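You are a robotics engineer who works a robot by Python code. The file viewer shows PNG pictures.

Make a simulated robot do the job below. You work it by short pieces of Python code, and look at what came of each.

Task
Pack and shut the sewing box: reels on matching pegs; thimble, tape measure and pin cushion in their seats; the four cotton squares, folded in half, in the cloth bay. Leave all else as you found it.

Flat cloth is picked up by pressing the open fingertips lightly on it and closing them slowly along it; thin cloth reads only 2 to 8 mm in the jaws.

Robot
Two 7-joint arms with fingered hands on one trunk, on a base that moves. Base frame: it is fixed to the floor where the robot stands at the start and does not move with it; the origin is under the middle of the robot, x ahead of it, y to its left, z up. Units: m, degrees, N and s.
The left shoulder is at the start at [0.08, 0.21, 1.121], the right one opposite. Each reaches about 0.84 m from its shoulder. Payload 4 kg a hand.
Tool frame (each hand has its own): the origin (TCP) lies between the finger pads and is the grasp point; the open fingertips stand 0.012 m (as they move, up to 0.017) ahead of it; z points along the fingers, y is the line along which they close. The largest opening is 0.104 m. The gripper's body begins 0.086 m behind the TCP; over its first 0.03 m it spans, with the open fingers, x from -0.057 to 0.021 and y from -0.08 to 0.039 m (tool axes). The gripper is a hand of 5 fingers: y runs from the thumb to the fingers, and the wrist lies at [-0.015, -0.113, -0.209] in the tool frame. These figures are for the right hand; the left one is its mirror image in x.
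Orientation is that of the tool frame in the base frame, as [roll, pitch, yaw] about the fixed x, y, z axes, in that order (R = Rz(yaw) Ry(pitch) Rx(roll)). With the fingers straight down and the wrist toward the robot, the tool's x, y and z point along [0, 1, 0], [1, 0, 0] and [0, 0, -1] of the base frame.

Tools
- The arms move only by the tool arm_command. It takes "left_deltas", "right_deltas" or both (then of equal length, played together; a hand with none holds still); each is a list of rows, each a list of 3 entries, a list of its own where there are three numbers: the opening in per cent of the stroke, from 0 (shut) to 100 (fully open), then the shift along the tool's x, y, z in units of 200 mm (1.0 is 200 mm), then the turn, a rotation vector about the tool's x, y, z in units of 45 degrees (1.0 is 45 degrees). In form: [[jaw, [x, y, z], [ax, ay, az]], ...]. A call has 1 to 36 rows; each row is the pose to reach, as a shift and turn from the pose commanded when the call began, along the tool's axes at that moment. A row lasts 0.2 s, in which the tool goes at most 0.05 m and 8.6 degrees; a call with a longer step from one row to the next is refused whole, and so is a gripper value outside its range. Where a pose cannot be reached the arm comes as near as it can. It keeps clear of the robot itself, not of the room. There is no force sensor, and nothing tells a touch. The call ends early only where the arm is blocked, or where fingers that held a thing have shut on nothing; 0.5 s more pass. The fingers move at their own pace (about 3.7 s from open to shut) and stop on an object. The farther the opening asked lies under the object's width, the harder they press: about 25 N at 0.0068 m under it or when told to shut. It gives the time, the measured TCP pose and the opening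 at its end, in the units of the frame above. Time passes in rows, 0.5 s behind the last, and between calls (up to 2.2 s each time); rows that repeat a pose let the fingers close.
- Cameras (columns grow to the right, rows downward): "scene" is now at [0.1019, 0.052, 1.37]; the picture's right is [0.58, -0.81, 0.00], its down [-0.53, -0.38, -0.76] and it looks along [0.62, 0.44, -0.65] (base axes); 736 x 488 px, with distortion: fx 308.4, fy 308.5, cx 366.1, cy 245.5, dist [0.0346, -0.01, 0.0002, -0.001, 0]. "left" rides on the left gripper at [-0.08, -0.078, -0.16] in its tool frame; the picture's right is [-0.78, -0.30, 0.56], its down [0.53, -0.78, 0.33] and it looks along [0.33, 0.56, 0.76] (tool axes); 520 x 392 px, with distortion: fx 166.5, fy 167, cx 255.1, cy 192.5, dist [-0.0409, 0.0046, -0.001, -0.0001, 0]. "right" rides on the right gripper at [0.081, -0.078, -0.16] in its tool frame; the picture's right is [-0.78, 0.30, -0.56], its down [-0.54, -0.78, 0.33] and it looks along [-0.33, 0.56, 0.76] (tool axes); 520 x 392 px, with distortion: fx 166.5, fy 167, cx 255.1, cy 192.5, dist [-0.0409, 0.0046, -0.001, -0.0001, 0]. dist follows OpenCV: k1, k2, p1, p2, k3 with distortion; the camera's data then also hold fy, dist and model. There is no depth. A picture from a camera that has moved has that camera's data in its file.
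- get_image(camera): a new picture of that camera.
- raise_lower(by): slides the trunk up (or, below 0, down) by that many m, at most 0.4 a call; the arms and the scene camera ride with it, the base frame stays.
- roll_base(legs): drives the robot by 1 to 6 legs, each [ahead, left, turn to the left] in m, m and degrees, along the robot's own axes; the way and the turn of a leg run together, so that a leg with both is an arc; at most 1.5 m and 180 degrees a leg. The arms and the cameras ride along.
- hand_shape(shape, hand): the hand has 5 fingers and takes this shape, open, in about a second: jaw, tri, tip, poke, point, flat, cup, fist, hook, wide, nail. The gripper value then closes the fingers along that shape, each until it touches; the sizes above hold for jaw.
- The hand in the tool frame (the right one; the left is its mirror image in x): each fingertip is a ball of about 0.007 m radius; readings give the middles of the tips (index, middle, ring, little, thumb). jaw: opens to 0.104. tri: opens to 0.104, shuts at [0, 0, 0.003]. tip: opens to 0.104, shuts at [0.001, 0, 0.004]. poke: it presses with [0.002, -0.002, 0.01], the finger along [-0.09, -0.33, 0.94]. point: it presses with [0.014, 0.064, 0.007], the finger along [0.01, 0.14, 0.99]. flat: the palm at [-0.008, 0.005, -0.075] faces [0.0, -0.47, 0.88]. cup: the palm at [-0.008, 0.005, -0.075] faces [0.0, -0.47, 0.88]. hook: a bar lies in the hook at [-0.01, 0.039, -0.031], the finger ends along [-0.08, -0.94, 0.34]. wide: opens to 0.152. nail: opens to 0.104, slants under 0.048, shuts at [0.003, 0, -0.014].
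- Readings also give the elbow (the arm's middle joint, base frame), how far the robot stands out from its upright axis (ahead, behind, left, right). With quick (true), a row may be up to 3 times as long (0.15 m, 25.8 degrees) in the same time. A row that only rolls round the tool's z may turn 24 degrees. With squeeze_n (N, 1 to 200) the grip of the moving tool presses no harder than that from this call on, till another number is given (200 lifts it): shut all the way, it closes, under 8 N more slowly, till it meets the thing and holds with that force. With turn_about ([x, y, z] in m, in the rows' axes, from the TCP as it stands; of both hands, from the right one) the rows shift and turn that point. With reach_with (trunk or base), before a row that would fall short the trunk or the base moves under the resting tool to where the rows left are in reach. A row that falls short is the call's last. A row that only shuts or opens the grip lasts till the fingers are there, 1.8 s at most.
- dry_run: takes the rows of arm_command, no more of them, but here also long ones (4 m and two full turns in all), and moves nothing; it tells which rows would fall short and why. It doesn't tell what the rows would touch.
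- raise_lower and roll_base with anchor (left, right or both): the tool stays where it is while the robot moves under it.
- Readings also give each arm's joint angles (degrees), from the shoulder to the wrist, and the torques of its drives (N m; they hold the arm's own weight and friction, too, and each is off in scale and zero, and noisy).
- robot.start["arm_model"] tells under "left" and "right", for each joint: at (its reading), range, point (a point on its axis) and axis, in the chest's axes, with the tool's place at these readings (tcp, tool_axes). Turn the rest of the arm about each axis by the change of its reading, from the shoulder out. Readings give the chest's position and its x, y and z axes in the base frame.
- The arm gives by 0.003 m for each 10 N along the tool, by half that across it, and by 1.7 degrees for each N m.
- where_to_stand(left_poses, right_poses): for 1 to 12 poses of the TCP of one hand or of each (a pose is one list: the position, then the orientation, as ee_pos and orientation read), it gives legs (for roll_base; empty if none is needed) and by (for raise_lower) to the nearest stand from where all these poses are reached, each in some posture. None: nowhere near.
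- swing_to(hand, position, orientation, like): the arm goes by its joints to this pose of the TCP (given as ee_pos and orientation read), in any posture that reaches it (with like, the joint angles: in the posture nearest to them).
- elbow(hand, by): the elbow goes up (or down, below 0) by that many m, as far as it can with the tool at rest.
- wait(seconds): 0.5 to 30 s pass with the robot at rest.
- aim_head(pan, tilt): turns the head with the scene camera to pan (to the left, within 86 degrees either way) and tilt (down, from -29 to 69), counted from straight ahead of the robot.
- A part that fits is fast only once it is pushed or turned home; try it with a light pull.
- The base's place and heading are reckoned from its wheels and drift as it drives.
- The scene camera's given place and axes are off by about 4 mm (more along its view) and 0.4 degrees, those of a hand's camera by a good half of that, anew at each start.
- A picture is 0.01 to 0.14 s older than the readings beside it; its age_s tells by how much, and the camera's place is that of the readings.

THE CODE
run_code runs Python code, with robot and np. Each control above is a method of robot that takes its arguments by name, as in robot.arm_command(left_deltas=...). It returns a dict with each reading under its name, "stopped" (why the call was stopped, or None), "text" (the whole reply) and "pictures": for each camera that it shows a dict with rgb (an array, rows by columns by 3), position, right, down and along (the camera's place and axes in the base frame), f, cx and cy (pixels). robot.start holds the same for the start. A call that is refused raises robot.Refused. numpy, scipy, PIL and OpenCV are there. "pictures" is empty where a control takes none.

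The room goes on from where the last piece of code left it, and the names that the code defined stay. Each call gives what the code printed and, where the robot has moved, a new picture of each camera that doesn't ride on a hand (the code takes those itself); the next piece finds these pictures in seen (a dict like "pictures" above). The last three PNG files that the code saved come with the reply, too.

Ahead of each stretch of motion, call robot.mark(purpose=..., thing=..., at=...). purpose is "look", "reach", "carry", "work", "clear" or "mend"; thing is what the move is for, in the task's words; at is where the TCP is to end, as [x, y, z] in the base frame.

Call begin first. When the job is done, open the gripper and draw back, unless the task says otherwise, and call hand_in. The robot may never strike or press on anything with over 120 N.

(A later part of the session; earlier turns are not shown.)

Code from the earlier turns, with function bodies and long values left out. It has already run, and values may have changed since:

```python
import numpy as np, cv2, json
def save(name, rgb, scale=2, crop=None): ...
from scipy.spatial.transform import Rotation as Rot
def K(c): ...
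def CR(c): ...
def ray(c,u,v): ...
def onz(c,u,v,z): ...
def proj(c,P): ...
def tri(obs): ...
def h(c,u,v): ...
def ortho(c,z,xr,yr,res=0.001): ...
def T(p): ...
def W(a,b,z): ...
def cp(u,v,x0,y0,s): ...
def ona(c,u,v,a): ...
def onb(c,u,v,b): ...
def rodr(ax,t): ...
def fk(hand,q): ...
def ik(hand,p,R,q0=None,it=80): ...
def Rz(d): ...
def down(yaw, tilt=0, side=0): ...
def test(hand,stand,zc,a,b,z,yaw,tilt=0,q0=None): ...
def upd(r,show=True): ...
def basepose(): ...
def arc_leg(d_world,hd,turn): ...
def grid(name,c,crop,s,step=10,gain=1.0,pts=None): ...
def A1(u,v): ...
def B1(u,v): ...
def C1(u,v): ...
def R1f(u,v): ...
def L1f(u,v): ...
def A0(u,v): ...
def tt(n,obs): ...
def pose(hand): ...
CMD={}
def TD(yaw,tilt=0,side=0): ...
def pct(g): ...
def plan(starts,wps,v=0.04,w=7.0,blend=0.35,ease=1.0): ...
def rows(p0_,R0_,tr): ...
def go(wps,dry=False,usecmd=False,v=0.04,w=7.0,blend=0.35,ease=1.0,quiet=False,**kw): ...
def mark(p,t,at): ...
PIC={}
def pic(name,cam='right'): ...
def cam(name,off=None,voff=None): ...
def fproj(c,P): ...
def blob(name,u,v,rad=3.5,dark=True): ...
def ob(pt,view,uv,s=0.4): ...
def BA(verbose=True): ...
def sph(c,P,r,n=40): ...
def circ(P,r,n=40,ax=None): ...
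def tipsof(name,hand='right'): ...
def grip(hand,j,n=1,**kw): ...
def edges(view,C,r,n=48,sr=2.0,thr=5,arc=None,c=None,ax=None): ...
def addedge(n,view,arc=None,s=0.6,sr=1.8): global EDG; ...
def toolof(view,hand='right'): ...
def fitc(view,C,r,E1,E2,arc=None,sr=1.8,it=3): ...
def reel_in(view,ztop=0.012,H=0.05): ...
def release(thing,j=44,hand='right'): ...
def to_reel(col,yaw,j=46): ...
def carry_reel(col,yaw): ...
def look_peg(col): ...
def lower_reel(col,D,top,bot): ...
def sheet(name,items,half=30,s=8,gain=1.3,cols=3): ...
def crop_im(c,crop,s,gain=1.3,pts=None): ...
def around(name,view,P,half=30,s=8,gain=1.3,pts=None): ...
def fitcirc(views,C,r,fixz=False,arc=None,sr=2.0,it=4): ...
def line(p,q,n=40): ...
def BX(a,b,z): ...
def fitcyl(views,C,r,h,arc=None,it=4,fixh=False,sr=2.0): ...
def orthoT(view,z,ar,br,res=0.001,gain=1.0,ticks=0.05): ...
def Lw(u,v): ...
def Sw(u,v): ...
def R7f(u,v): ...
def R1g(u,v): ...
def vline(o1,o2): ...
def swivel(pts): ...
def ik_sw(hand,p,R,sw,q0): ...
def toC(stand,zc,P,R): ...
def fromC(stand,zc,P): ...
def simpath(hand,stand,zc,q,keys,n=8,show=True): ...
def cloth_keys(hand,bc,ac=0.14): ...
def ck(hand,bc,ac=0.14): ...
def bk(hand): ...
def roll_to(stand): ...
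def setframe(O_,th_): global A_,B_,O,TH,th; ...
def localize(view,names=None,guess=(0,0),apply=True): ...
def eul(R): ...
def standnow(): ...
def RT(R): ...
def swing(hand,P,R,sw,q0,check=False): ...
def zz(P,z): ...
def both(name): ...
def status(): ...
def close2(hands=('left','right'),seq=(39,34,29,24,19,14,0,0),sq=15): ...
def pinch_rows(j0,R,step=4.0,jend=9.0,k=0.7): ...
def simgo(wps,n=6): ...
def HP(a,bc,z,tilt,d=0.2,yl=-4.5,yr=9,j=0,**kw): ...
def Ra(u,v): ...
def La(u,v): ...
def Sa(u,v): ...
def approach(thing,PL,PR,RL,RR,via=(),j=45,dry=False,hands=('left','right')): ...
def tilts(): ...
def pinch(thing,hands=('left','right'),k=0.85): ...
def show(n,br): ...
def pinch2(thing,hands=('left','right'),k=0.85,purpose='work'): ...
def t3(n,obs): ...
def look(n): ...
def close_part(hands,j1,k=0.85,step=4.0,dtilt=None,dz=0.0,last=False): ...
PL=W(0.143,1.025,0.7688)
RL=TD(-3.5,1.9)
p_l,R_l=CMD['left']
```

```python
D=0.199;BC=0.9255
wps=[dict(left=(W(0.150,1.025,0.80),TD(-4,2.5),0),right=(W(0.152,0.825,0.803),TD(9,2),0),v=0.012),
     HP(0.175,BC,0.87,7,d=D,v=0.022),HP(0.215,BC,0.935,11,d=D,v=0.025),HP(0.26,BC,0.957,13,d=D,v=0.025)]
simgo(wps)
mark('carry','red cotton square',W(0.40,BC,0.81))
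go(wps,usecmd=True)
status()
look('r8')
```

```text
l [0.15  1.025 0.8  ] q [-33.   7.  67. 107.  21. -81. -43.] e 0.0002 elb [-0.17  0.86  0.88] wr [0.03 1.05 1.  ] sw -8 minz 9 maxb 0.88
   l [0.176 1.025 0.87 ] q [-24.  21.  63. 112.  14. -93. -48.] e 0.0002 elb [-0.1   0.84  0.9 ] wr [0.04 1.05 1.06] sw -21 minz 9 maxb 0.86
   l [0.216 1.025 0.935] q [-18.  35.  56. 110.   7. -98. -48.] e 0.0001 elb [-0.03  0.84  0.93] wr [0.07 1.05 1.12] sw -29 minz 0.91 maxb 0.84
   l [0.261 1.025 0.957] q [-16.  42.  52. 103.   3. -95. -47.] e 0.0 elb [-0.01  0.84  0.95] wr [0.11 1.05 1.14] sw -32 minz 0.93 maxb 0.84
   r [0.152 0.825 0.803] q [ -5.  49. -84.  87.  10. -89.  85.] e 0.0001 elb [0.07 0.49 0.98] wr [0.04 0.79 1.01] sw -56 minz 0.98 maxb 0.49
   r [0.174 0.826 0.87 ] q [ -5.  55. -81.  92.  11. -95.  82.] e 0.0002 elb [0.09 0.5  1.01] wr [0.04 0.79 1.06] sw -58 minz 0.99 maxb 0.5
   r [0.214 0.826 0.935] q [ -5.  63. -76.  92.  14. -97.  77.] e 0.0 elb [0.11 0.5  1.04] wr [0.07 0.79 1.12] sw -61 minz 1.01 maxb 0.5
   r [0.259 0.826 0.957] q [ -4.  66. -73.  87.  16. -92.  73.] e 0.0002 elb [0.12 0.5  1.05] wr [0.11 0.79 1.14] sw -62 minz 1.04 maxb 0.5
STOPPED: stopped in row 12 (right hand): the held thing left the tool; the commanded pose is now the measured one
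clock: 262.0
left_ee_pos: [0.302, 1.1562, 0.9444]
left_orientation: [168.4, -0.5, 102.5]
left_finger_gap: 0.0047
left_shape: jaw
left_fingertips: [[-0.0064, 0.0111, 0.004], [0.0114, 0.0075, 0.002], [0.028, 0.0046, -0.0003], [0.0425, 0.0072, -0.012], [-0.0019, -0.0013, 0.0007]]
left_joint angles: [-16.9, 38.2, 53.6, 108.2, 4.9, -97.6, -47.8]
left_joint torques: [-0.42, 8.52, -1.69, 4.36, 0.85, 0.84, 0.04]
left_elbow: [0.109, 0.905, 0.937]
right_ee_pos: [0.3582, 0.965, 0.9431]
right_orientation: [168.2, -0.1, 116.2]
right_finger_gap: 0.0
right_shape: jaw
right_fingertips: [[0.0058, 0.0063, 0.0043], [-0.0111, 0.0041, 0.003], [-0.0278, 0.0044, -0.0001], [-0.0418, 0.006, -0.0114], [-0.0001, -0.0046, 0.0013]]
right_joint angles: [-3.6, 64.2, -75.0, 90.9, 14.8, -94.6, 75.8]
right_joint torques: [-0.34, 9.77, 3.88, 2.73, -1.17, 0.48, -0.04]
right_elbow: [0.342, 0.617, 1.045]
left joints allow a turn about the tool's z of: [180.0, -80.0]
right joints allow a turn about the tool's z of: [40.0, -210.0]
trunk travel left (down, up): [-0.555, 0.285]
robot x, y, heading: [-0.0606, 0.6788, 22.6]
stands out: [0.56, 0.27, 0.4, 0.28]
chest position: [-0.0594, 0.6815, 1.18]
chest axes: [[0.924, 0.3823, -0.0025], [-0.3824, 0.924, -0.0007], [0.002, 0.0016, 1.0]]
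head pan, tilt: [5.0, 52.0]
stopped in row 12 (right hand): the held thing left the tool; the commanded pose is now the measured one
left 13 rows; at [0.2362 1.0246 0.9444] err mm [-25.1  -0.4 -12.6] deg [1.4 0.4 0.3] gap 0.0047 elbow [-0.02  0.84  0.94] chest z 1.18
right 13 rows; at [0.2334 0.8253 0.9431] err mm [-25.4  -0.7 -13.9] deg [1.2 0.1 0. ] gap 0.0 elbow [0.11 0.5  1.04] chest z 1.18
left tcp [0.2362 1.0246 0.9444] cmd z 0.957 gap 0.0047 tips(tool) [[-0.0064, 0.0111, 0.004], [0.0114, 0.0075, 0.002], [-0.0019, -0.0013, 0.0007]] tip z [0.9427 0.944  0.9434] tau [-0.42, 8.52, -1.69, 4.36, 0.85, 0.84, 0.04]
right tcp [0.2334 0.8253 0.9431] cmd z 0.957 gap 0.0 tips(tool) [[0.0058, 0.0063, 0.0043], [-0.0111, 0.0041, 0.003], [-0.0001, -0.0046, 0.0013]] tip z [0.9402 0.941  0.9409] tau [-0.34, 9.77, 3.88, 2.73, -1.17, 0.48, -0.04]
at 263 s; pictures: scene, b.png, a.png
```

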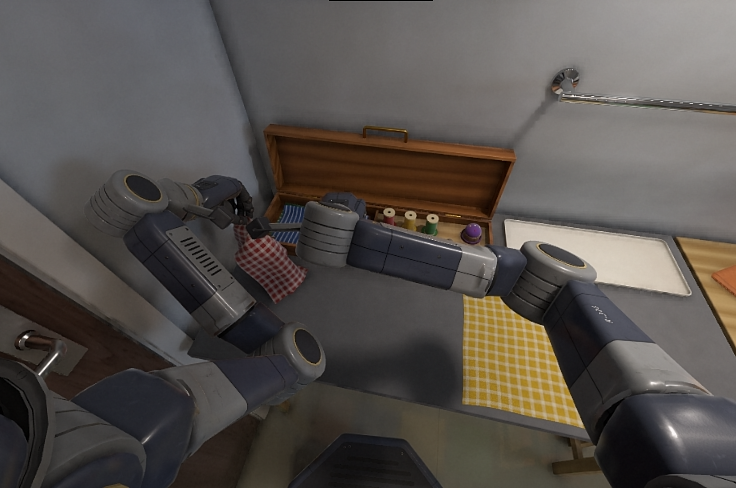

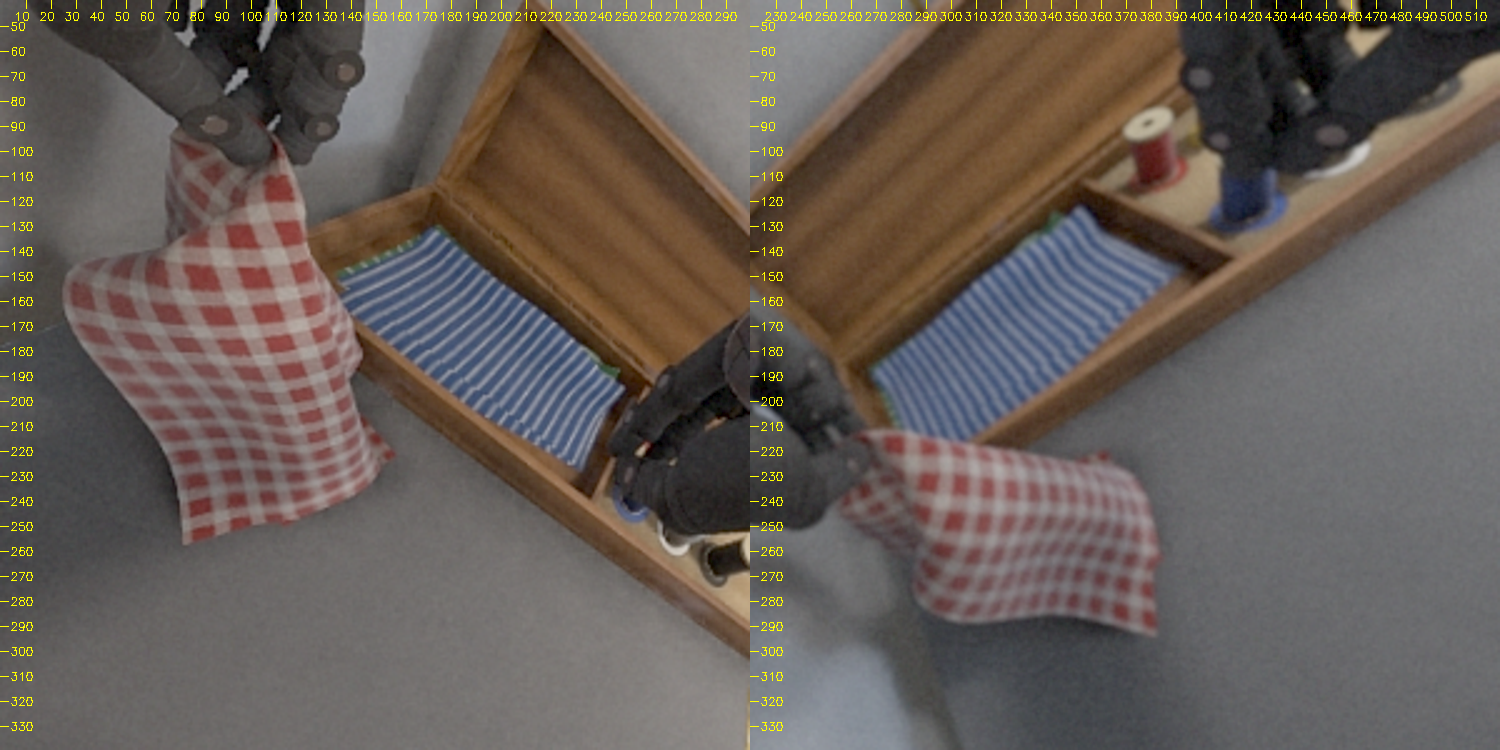

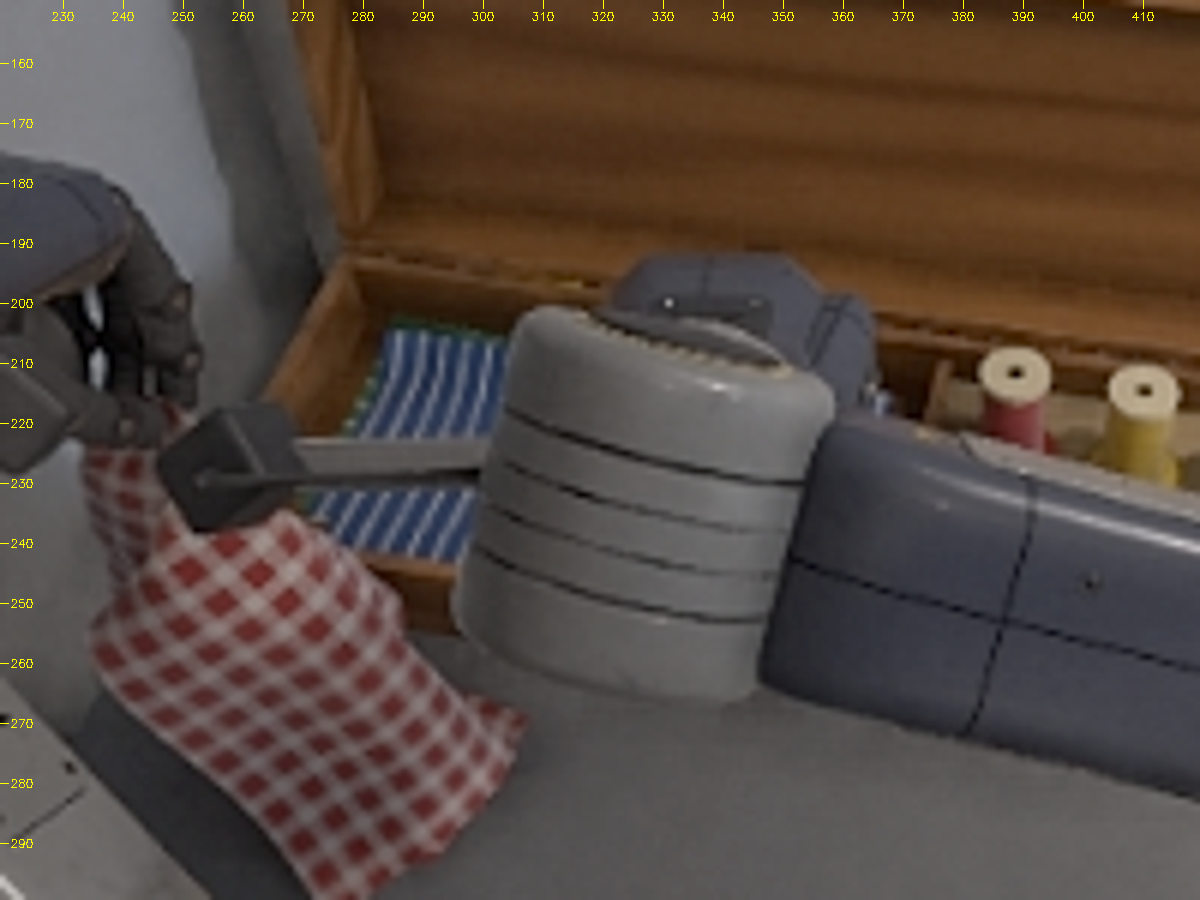

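```python
for h_ in('left','right'): CMD[h_]=pose(h_)
save('a.png',crop_im(PIC['Sr8'],(215,195,325,315),8,1.3),1)
save('b.png',np.hstack([crop_im(PIC['Rr8'],(15,80,170,270),5,1.5),crop_im(PIC['Lr8'],(245,150,400,340),5,1.5)]),1)
save('c.png',np.hstack([orthoT(v+'r8',0.762,(0.05,0.32),(0.85,1.12),0.0006,1.3) for v in 'RLS']),1)
```

```text
at 263 s; pictures: a.png, b.png, c.png
```

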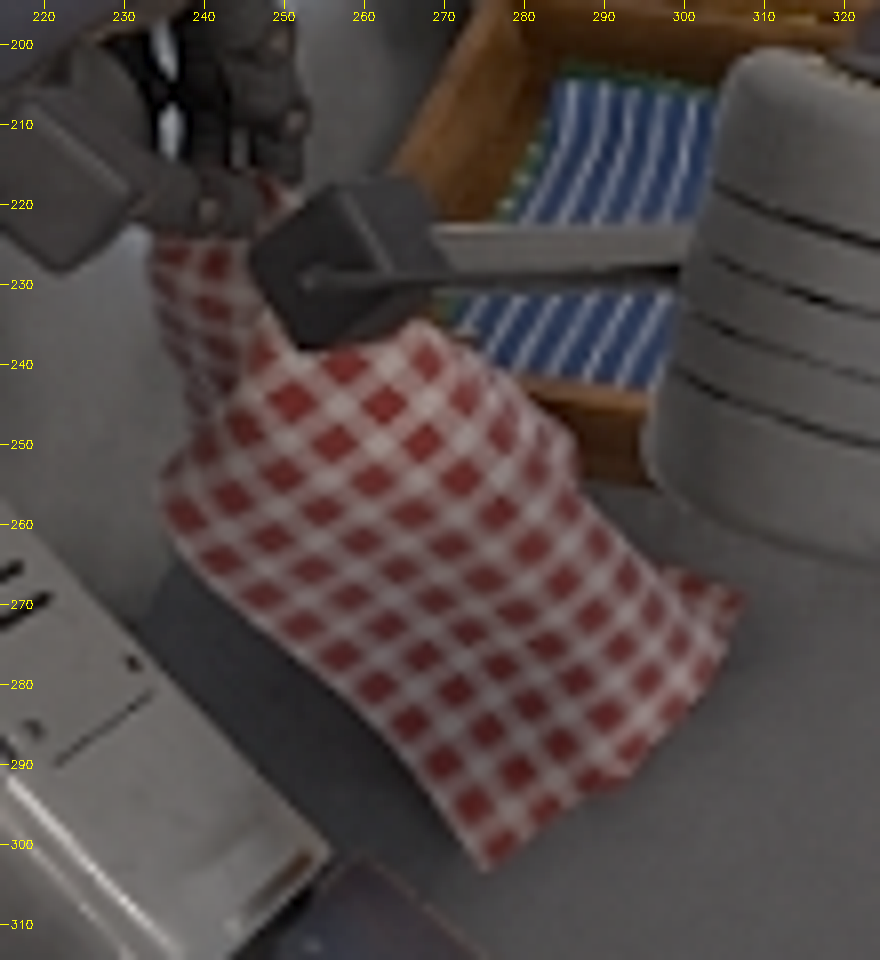

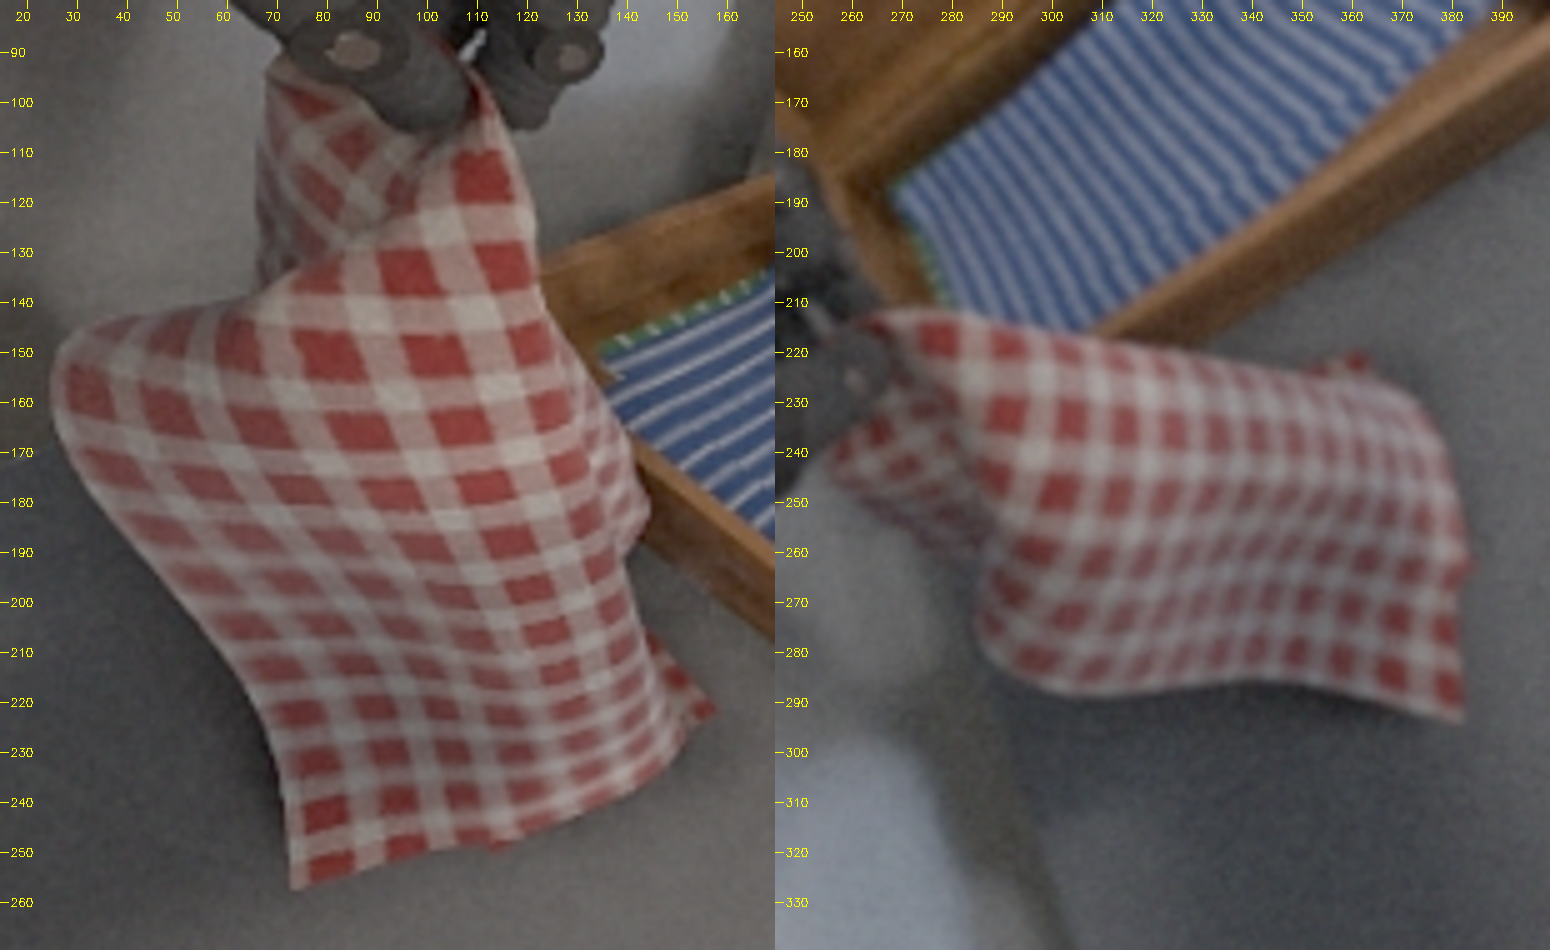

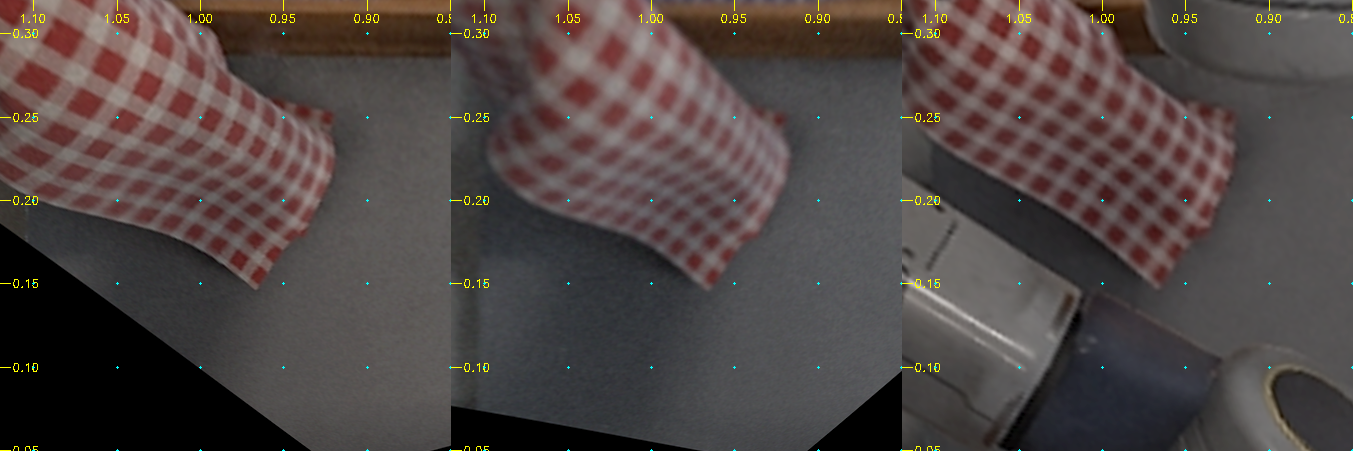

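```python
from scipy import ndimage as ndi
def blobs(name,box,s=8,sig=0.8,thr=0.02):
    im=np.asarray(PIC[name]['rgb']).astype(np.float32)
    x0,y0,x1,y1=box
    c=cv2.resize(im[y0:y1,x0:x1],None,fx=s,fy=s,interpolation=cv2.INTER_CUBIC)
    red=(c[...,0]-0.5*(c[...,1]+c[...,2]))/(c.sum(2)+10)
    g=ndi.gaussian_filter(red,sig*s);d=g-ndi.gaussian_filter(red,3*s)
    mx=(g==ndi.maximum_filter(g,size=int(3.2*s)))&(d>thr)&(c[...,1]<c[...,2]*1.25+3)
    ys,xs=np.nonzero(mx)
    pts=np.c_[(xs+0.5)/s-0.5+x0,(ys+0.5)/s-0.5+y0]
    o=np.ascontiguousarray((255*(np.clip(c,0,255)/255)**(1/1.5)).astype(np.uint8))
    for k,(x,y) in enumerate(zip(xs,ys)):
        cv2.circle(o,(int(x),int(y)),2,(0,255,255),-1);cv2.putText(o,str(k),(int(x)+3,int(y)-2),0,0.45,(255,255,0),1)
    return pts,o
bR,oR=blobs('Rr8',(20,90,165,262),7,1.3)
bS,oS=blobs('Sr8',(228,215,312,307),12,0.8)
bL,oL=blobs('Lr8',(255,205,392,300),9,1.1,0.015)
save('a.png',oS,1);save('b.png',oR,1);save('c.png',oL,1)
```

```text
at 263 s; pictures: a.png, b.png, c.png
```

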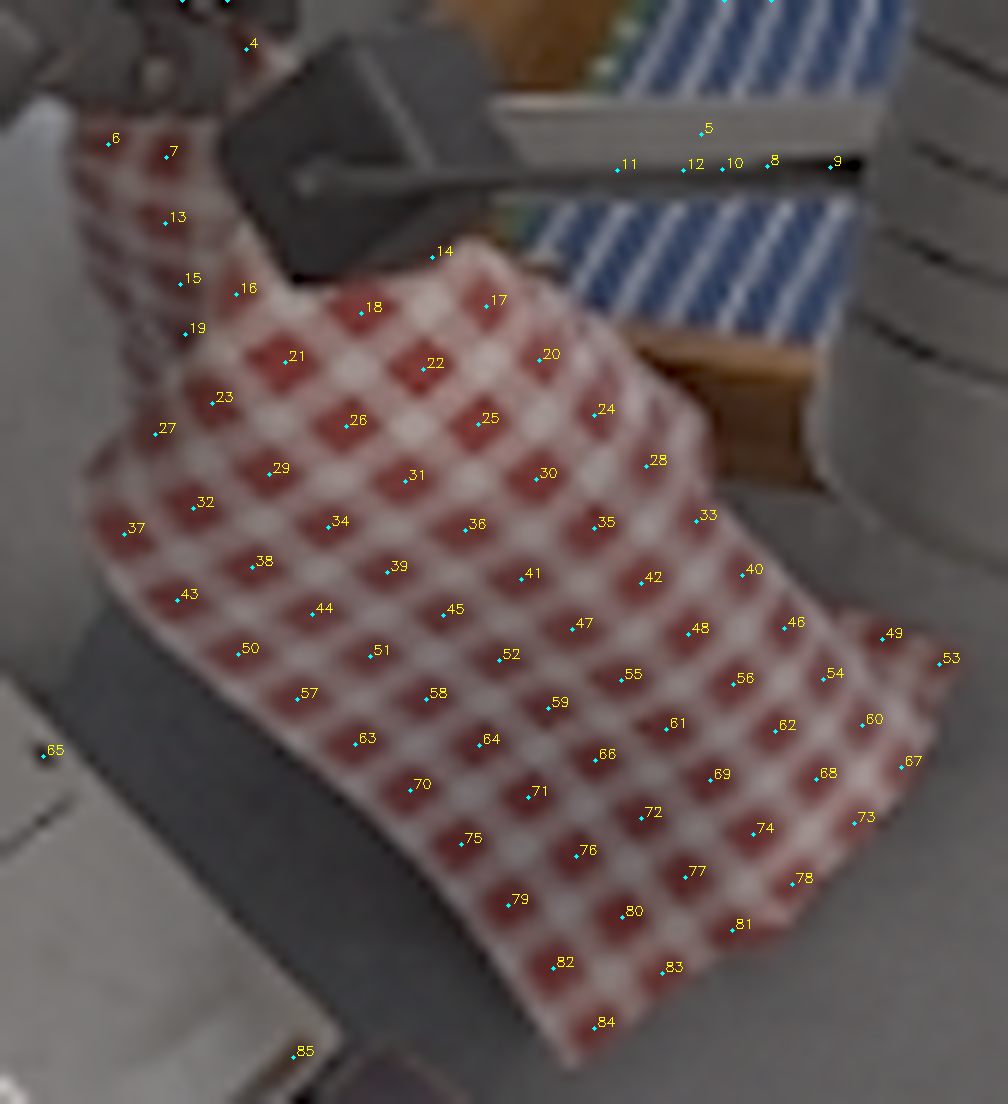

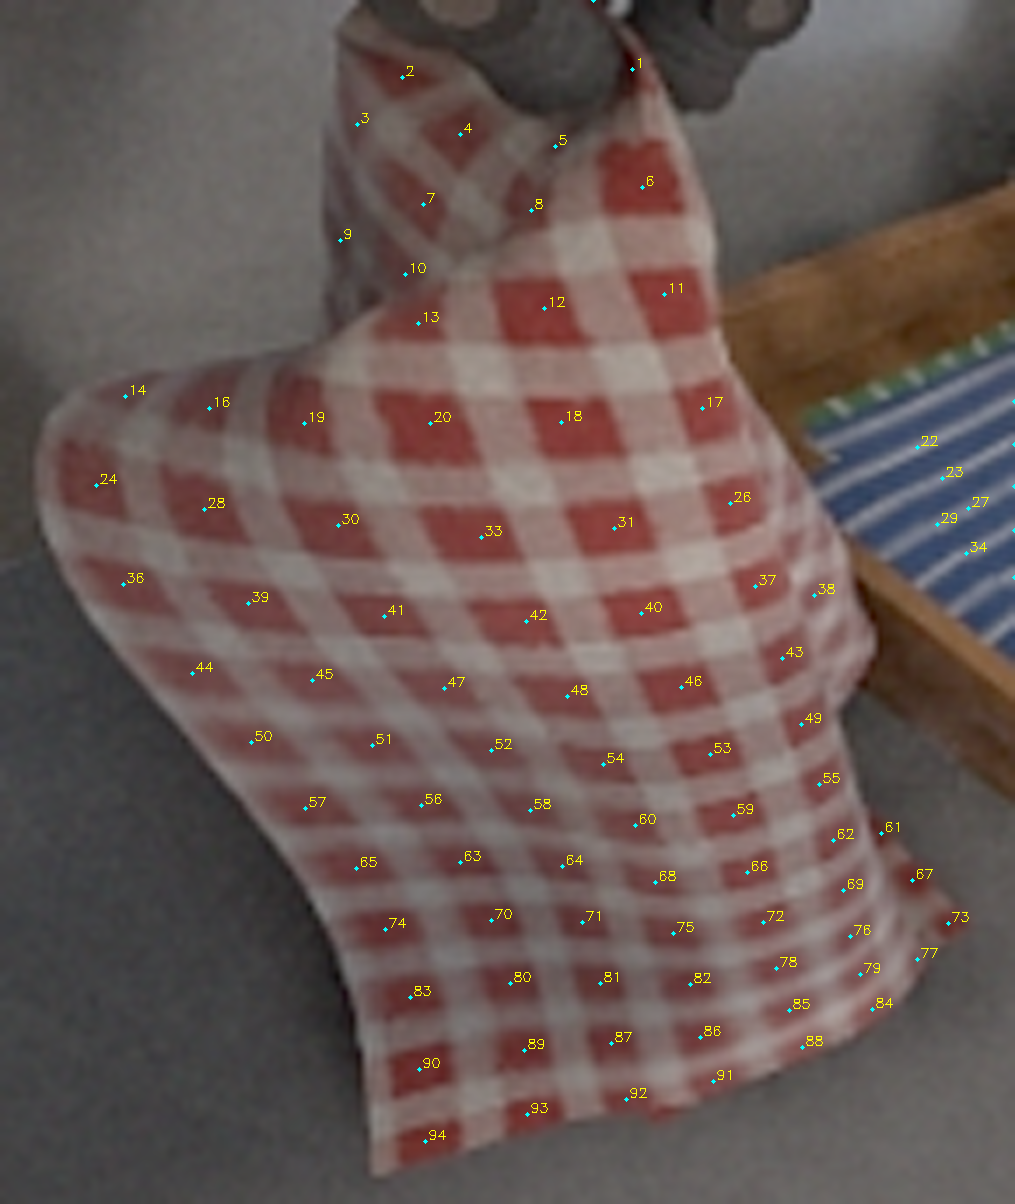

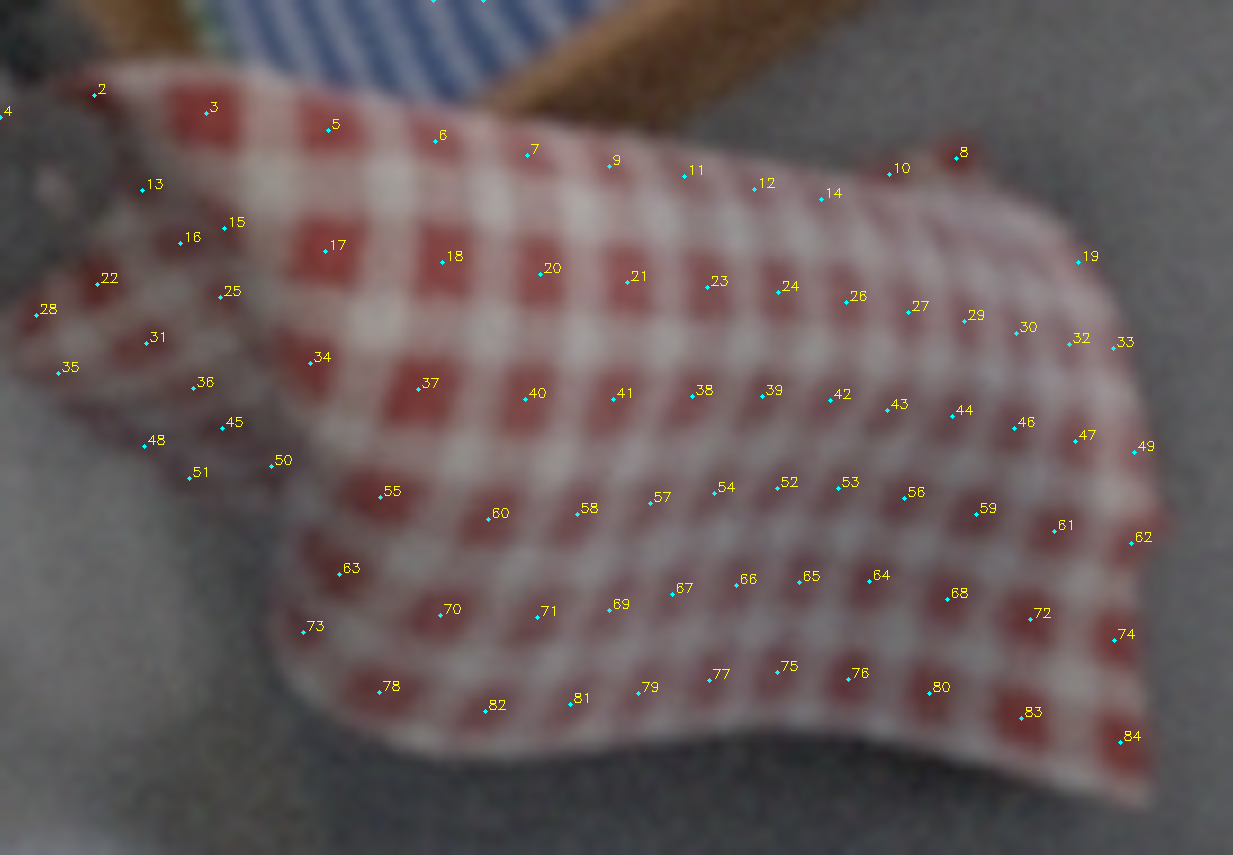

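```python
gS=[[84,83,81,78,73,67],[82,80,77,74,68,60],[79,76,72,69,62,54],[75,71,66,61,56,46],[70,64,59,55,48,40],[63,58,52,47,42,33],[57,51,45,41,35,28],[50,44,39,36,30,24],[43,38,34,31,25,20],[37,32,29,26,22,17]]
gR=[[94,93,92,91,88,84],[90,89,87,86,85,79],[83,80,81,82,78,76],[74,70,71,75,72,69],[65,63,64,68,66,62],[57,56,58,60,59,55],[50,51,52,54,53,49],[44,45,47,48,46,43],[36,39,41,42,40,37],[24,28,30,33,31,26]]
gL=[[84,74,62,49,33,19],[83,72,61,47,32,None],[80,68,59,46,30,None],[76,64,56,44,29,None],[75,65,53,43,27,None],[77,66,52,42,26,14],[79,67,54,39,24,12],[81,69,57,38,23,11],[82,71,58,41,21,9],[78,70,60,40,20,7]]
G=np.zeros((10,6,3))
for j in range(10):
    s=''
    for i in range(6):
        ob=[(cam('Sr8'),*bS[gS[j][i]]),(cam('Rr8'),*bR[gR[j][i]])]+([(cam('Lr8'),*bL[gL[j][i]])] if gL[j][i] else [])
        p,e=tri(ob);G[j,i]=T(p);s+='(%.3f %.3f %.3f|%d) '%(*T(p),max(e)*1000)
    print(j,s)
t3('far patch',[('Sr8',*bS[53]),('Rr8',*bR[73]),('Lr8',*bL[8])])
```

```text
0 (0.154 0.964 0.766|0) (0.167 0.955 0.768|0) (0.177 0.943 0.770|0) (0.188 0.934 0.773|0) (0.203 0.926 0.774|0) (0.217 0.921 0.773|0) 
1 (0.162 0.974 0.772|0) (0.173 0.963 0.776|0) (0.181 0.952 0.781|0) (0.190 0.941 0.785|0) (0.203 0.932 0.788|0) (0.219 0.927 0.785|0) 
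2 (0.169 0.983 0.782|0) (0.179 0.972 0.788|0) (0.186 0.960 0.793|0) (0.193 0.947 0.799|0) (0.204 0.938 0.802|0) (0.219 0.933 0.800|0) 
3 (0.174 0.991 0.795|0) (0.183 0.979 0.801|0) (0.190 0.967 0.807|0) (0.195 0.953 0.813|0) (0.205 0.943 0.816|0) (0.220 0.938 0.815|0) 
4 (0.176 0.998 0.809|0) (0.185 0.987 0.814|0) (0.191 0.973 0.821|0) (0.197 0.960 0.825|0) (0.206 0.949 0.830|0) (0.221 0.944 0.830|0) 
5 (0.176 1.005 0.823|0) (0.185 0.993 0.828|0) (0.192 0.980 0.835|0) (0.197 0.966 0.841|0) (0.207 0.955 0.844|0) (0.220 0.949 0.847|0) 
6 (0.176 1.012 0.837|0) (0.184 0.999 0.843|0) (0.191 0.986 0.850|0) (0.197 0.972 0.855|0) (0.207 0.962 0.859|0) (0.220 0.956 0.862|0) 
7 (0.175 1.018 0.851|0) (0.182 1.005 0.858|0) (0.189 0.992 0.864|0) (0.197 0.979 0.870|0) (0.207 0.968 0.874|0) (0.221 0.962 0.876|0) 
8 (0.175 1.025 0.867|0) (0.180 1.011 0.874|0) (0.188 0.998 0.878|0) (0.197 0.986 0.883|0) (0.206 0.975 0.889|0) (0.220 0.969 0.891|0) 
9 (0.181 1.034 0.876|0) (0.183 1.019 0.886|0) (0.189 1.006 0.891|0) (0.197 0.993 0.896|0) (0.208 0.982 0.901|0) (0.221 0.975 0.905|0) 
far patch [0.2477 0.9238 0.7647] [0.0001, 0.0004, 0.0004]
at 263 s; pictures: none, as the robot has not moved
```

```python
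MT=np.c_[W(1,0,0)-W(0,0,0),W(0,1,0)-W(0,0,0),[0,0,1.]]
R0=np.array([[0,1,0],[1,0,0],[0,0,-1.]]).T
def TR(yaw=0,tilt=0,roll=0):
    # roll>0: fingers point to +b ; tilt>0: fingers point to +a
    return MT@Rot.from_euler('z',yaw,degrees=True).as_matrix()@Rot.from_euler('x',roll,degrees=True).as_matrix()@Rot.from_euler('y',-tilt,degrees=True).as_matrix()@R0
print(np.abs(TR(9,11,0)-TD(9,11)).max(),(MT.T@TR(0,0,60)).round(2))
for yl,tl,rl in((-25,25,0),(-20,28,12)):
    print(yl,tl,rl)
    wps=[dict(left=(W(0.232,1.01,1.0),TR(yl*0.4,18,rl*0.5),0),right=(W(0.23,0.80,0.93),TR(4,5,25),30)),
         dict(left=(W(0.225,0.94,1.06),TR(yl,tl,rl),0),right=(W(0.225,0.79,0.905),TR(0,0,60),70)),
         dict(right=(W(0.225,0.90,0.86),TR(0,0,60),70))]
    simgo(wps)
```

```text
2.220446049250313e-16 [[-0.    1.   -0.  ]
 [ 0.5  -0.    0.87]
 [ 0.87  0.   -0.5 ]]
-25 25 0
   l [0.232 1.01  1.   ] q [ -14.   44.   53.  112.   10. -106.  -50.] e 0.0 elb [0.   0.85 0.96] wr [0.06 1.05 1.16] sw -33 minz 0.94 maxb 0.85
   l [0.225 0.94  1.06 ] q [  -5.   42.   35.  115.   30. -112.  -39.] e 0.0002 elb [-0.    0.88  0.95] wr [0.06 1.03 1.2 ] sw -23 minz 0.95 maxb 0.88
   r [0.23 0.8  0.93] q [ 14.  50. -72. 102.  16. -79.  81.] e 0.0001 elb [0.07 0.42 0.98] wr [0.11 0.69 1.1 ] sw -48 minz 0.98 maxb 0.48
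   r [0.225 0.79  0.905] q [ 46.  25. -84. 102.  25. -37.  71.] e 0.0002 elb [-0.07  0.38  0.91] wr [0.11 0.6  1.  ] sw -30 minz 0.91 maxb 0.41
   r [0.225 0.9   0.86 ] q [  9.  26. -64.  83.   3. -31.  93.] e 0.0001 elb [-0.03  0.45  0.91] wr [0.11 0.71 0.95] sw -28 minz 0.9 maxb 0.45
-20 28 12
   l [0.232 1.01  1.   ] q [ -17.   41.   51.  115.    7. -101.  -50.] e 0.0002 elb [-0.01  0.84  0.95] wr [0.06 1.03 1.16] sw -30 minz 0.94 maxb 0.84
   l [0.225 0.94  1.06 ] q [ -22.   42.   49.  124.   16. -106.  -54.] e 0.0 elb [-0.01  0.82  0.95] wr [0.03 1.   1.19] sw -31 minz 0.95 maxb 0.84
   r [0.23 0.8  0.93] q [ 14.  50. -72. 102.  16. -79.  81.] e 0.0001 elb [0.07 0.42 0.98] wr [0.11 0.69 1.1 ] sw -48 minz 0.98 maxb 0.48
   r [0.225 0.79  0.905] q [ 46.  25. -84. 102.  25. -37.  71.] e 0.0002 elb [-0.07  0.38  0.91] wr [0.11 0.6  1.  ] sw -30 minz 0.91 maxb 0.41
   r [0.225 0.9   0.86 ] q [  9.  26. -64.  83.   3. -31.  93.] e 0.0001 elb [-0.03  0.45  0.91] wr [0.11 0.71 0.95] sw -28 minz 0.9 maxb 0.45
at 263 s; pictures: none, as the robot has not moved
```

```python
wps=[dict(left=(W(0.232,1.012,1.0),TR(-8,18,6),0),right=(W(0.23,0.805,0.93),TR(4,5,25),25)),
     dict(left=(W(0.22,0.945,1.05),TR(-20,27,12),0),right=(W(0.22,0.79,0.895),TR(0,0,60),65))]
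r=go(wps,dry=True)
if 'every row' in r['text']:
    mark('mend','red cotton square',W(0.22,0.945,1.05))
    go(wps,v=0.015,w=6)
    status()
    both('r9')
    save('a.png',crop_im(PIC['Sr9'],(200,130,420,330),5,1.3),1)
    save('b.png',np.hstack([crop_im(PIC['Rr9'],(0,0,360,392),2.2,1.5),crop_im(PIC['Lr9'],(160,0,520,392),2.2,1.5)]),1)
```

```text
10 rows; every row is in reach
left fingertips at the last pose, as now bent (base frame): [[0.322, 1.068, 1.049], [0.319, 1.085, 1.053], [0.316, 1.102, 1.058], [0.313, 1.113, 1.072], [0.309, 1.074, 1.047]]
right fingertips at the last pose, as now bent (base frame): [[0.36, 0.935, 0.898], [0.361, 0.926, 0.884], [0.365, 0.915, 0.87], [0.372, 0.899, 0.864], [0.352, 0.928, 0.894]]
left 12 rows; at [0.2201 0.9438 1.0503] err mm [ 0.1 -1.2  0.3] deg [ 0.2 -0.   0. ] gap 0.0047 elbow [-0.02  0.82  0.94] chest z 1.1795
right 12 rows; at [0.2207 0.7898 0.8947] err mm [ 0.7 -0.2 -0.3] deg [-0.2 -0.1  0.1] gap 0.0666 elbow [-0.08  0.38  0.9 ] chest z 1.1795
left tcp [0.2201 0.9438 1.0503] cmd z 1.05 gap 0.0047 tips(tool) [[-0.0064, 0.0111, 0.004], [0.0114, 0.0075, 0.002], [-0.0019, -0.0013, 0.0007]] tip z [1.0504 1.0542 1.0487] tau [0.51, 8.63, -1.14, 2.5, 0.84, 0.92, 0.09]
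right tcp [0.2207 0.7898 0.8947] cmd z 0.895 gap 0.0666 tips(tool) [[0.0063, 0.0412, 0.0038], [-0.0108, 0.0411, 0.0039], [-0.0003, -0.042, 0.0028]] tip z [0.8982 0.8834 0.893 ] tau [-0.57, 4.06, 2.3, 7.67, -0.21, 1.55, -0.02]
at 267 s; pictures: scene, a.png, b.png
```

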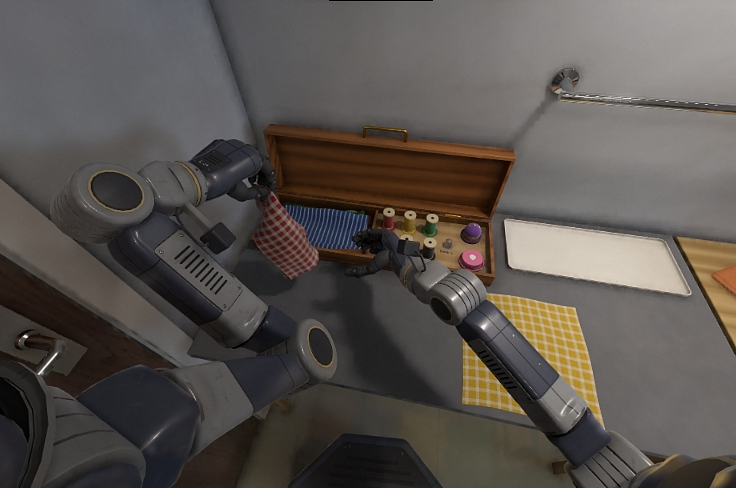

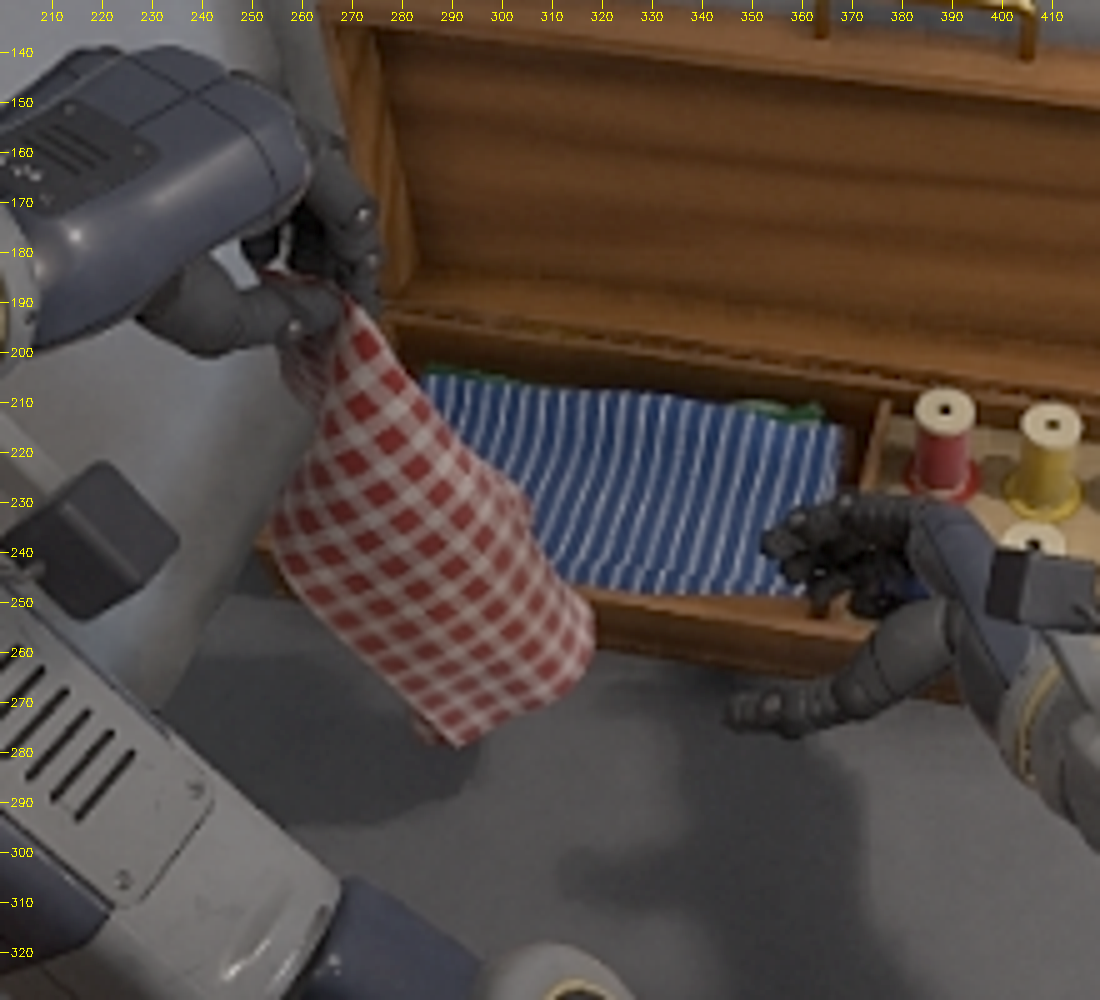

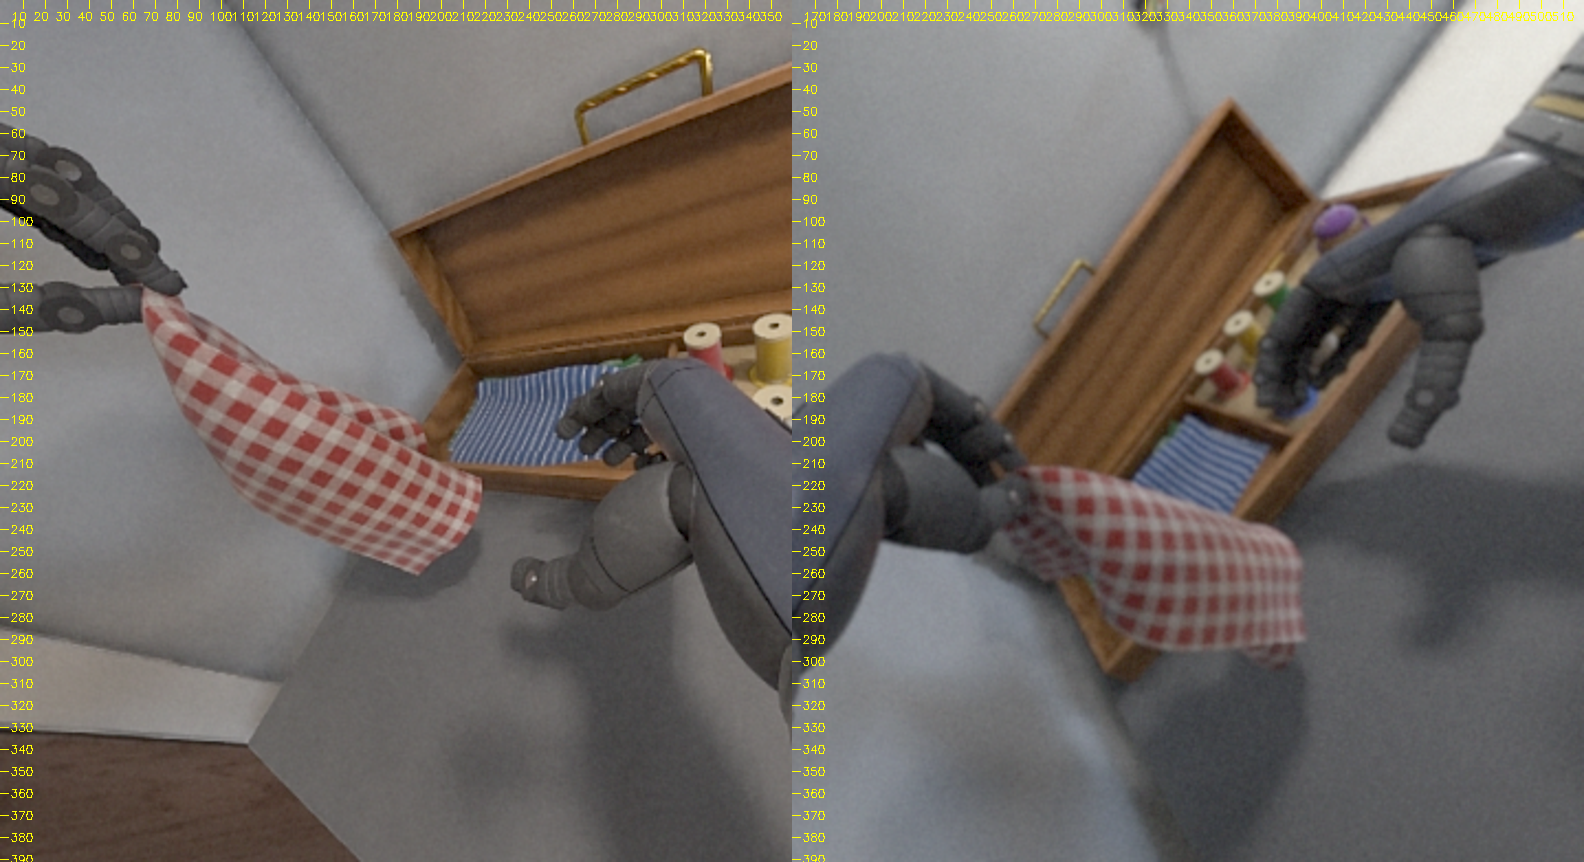

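```python
both('r10')
for v in 'SRL': print(v,np.abs(np.asarray(PIC[v+'r10']['rgb']).astype(int)-np.asarray(PIC[v+'r9']['rgb'])).mean())
bR,oR=blobs('Rr10',(60,125,225,266),8,1.1)
bS,oS=blobs('Sr10',(248,185,325,285),12,0.8)
bL,oL=blobs('Lr10',(255,205,400,310),9,1.1,0.015)
save('a.png',oS,1);save('b.png',oR,1);save('c.png',oL,1)
```

```text
S 0.8557165449037776
R 2.348112899005756
L 4.157152668759812
at 267 s; pictures: a.png, b.png, c.png
```

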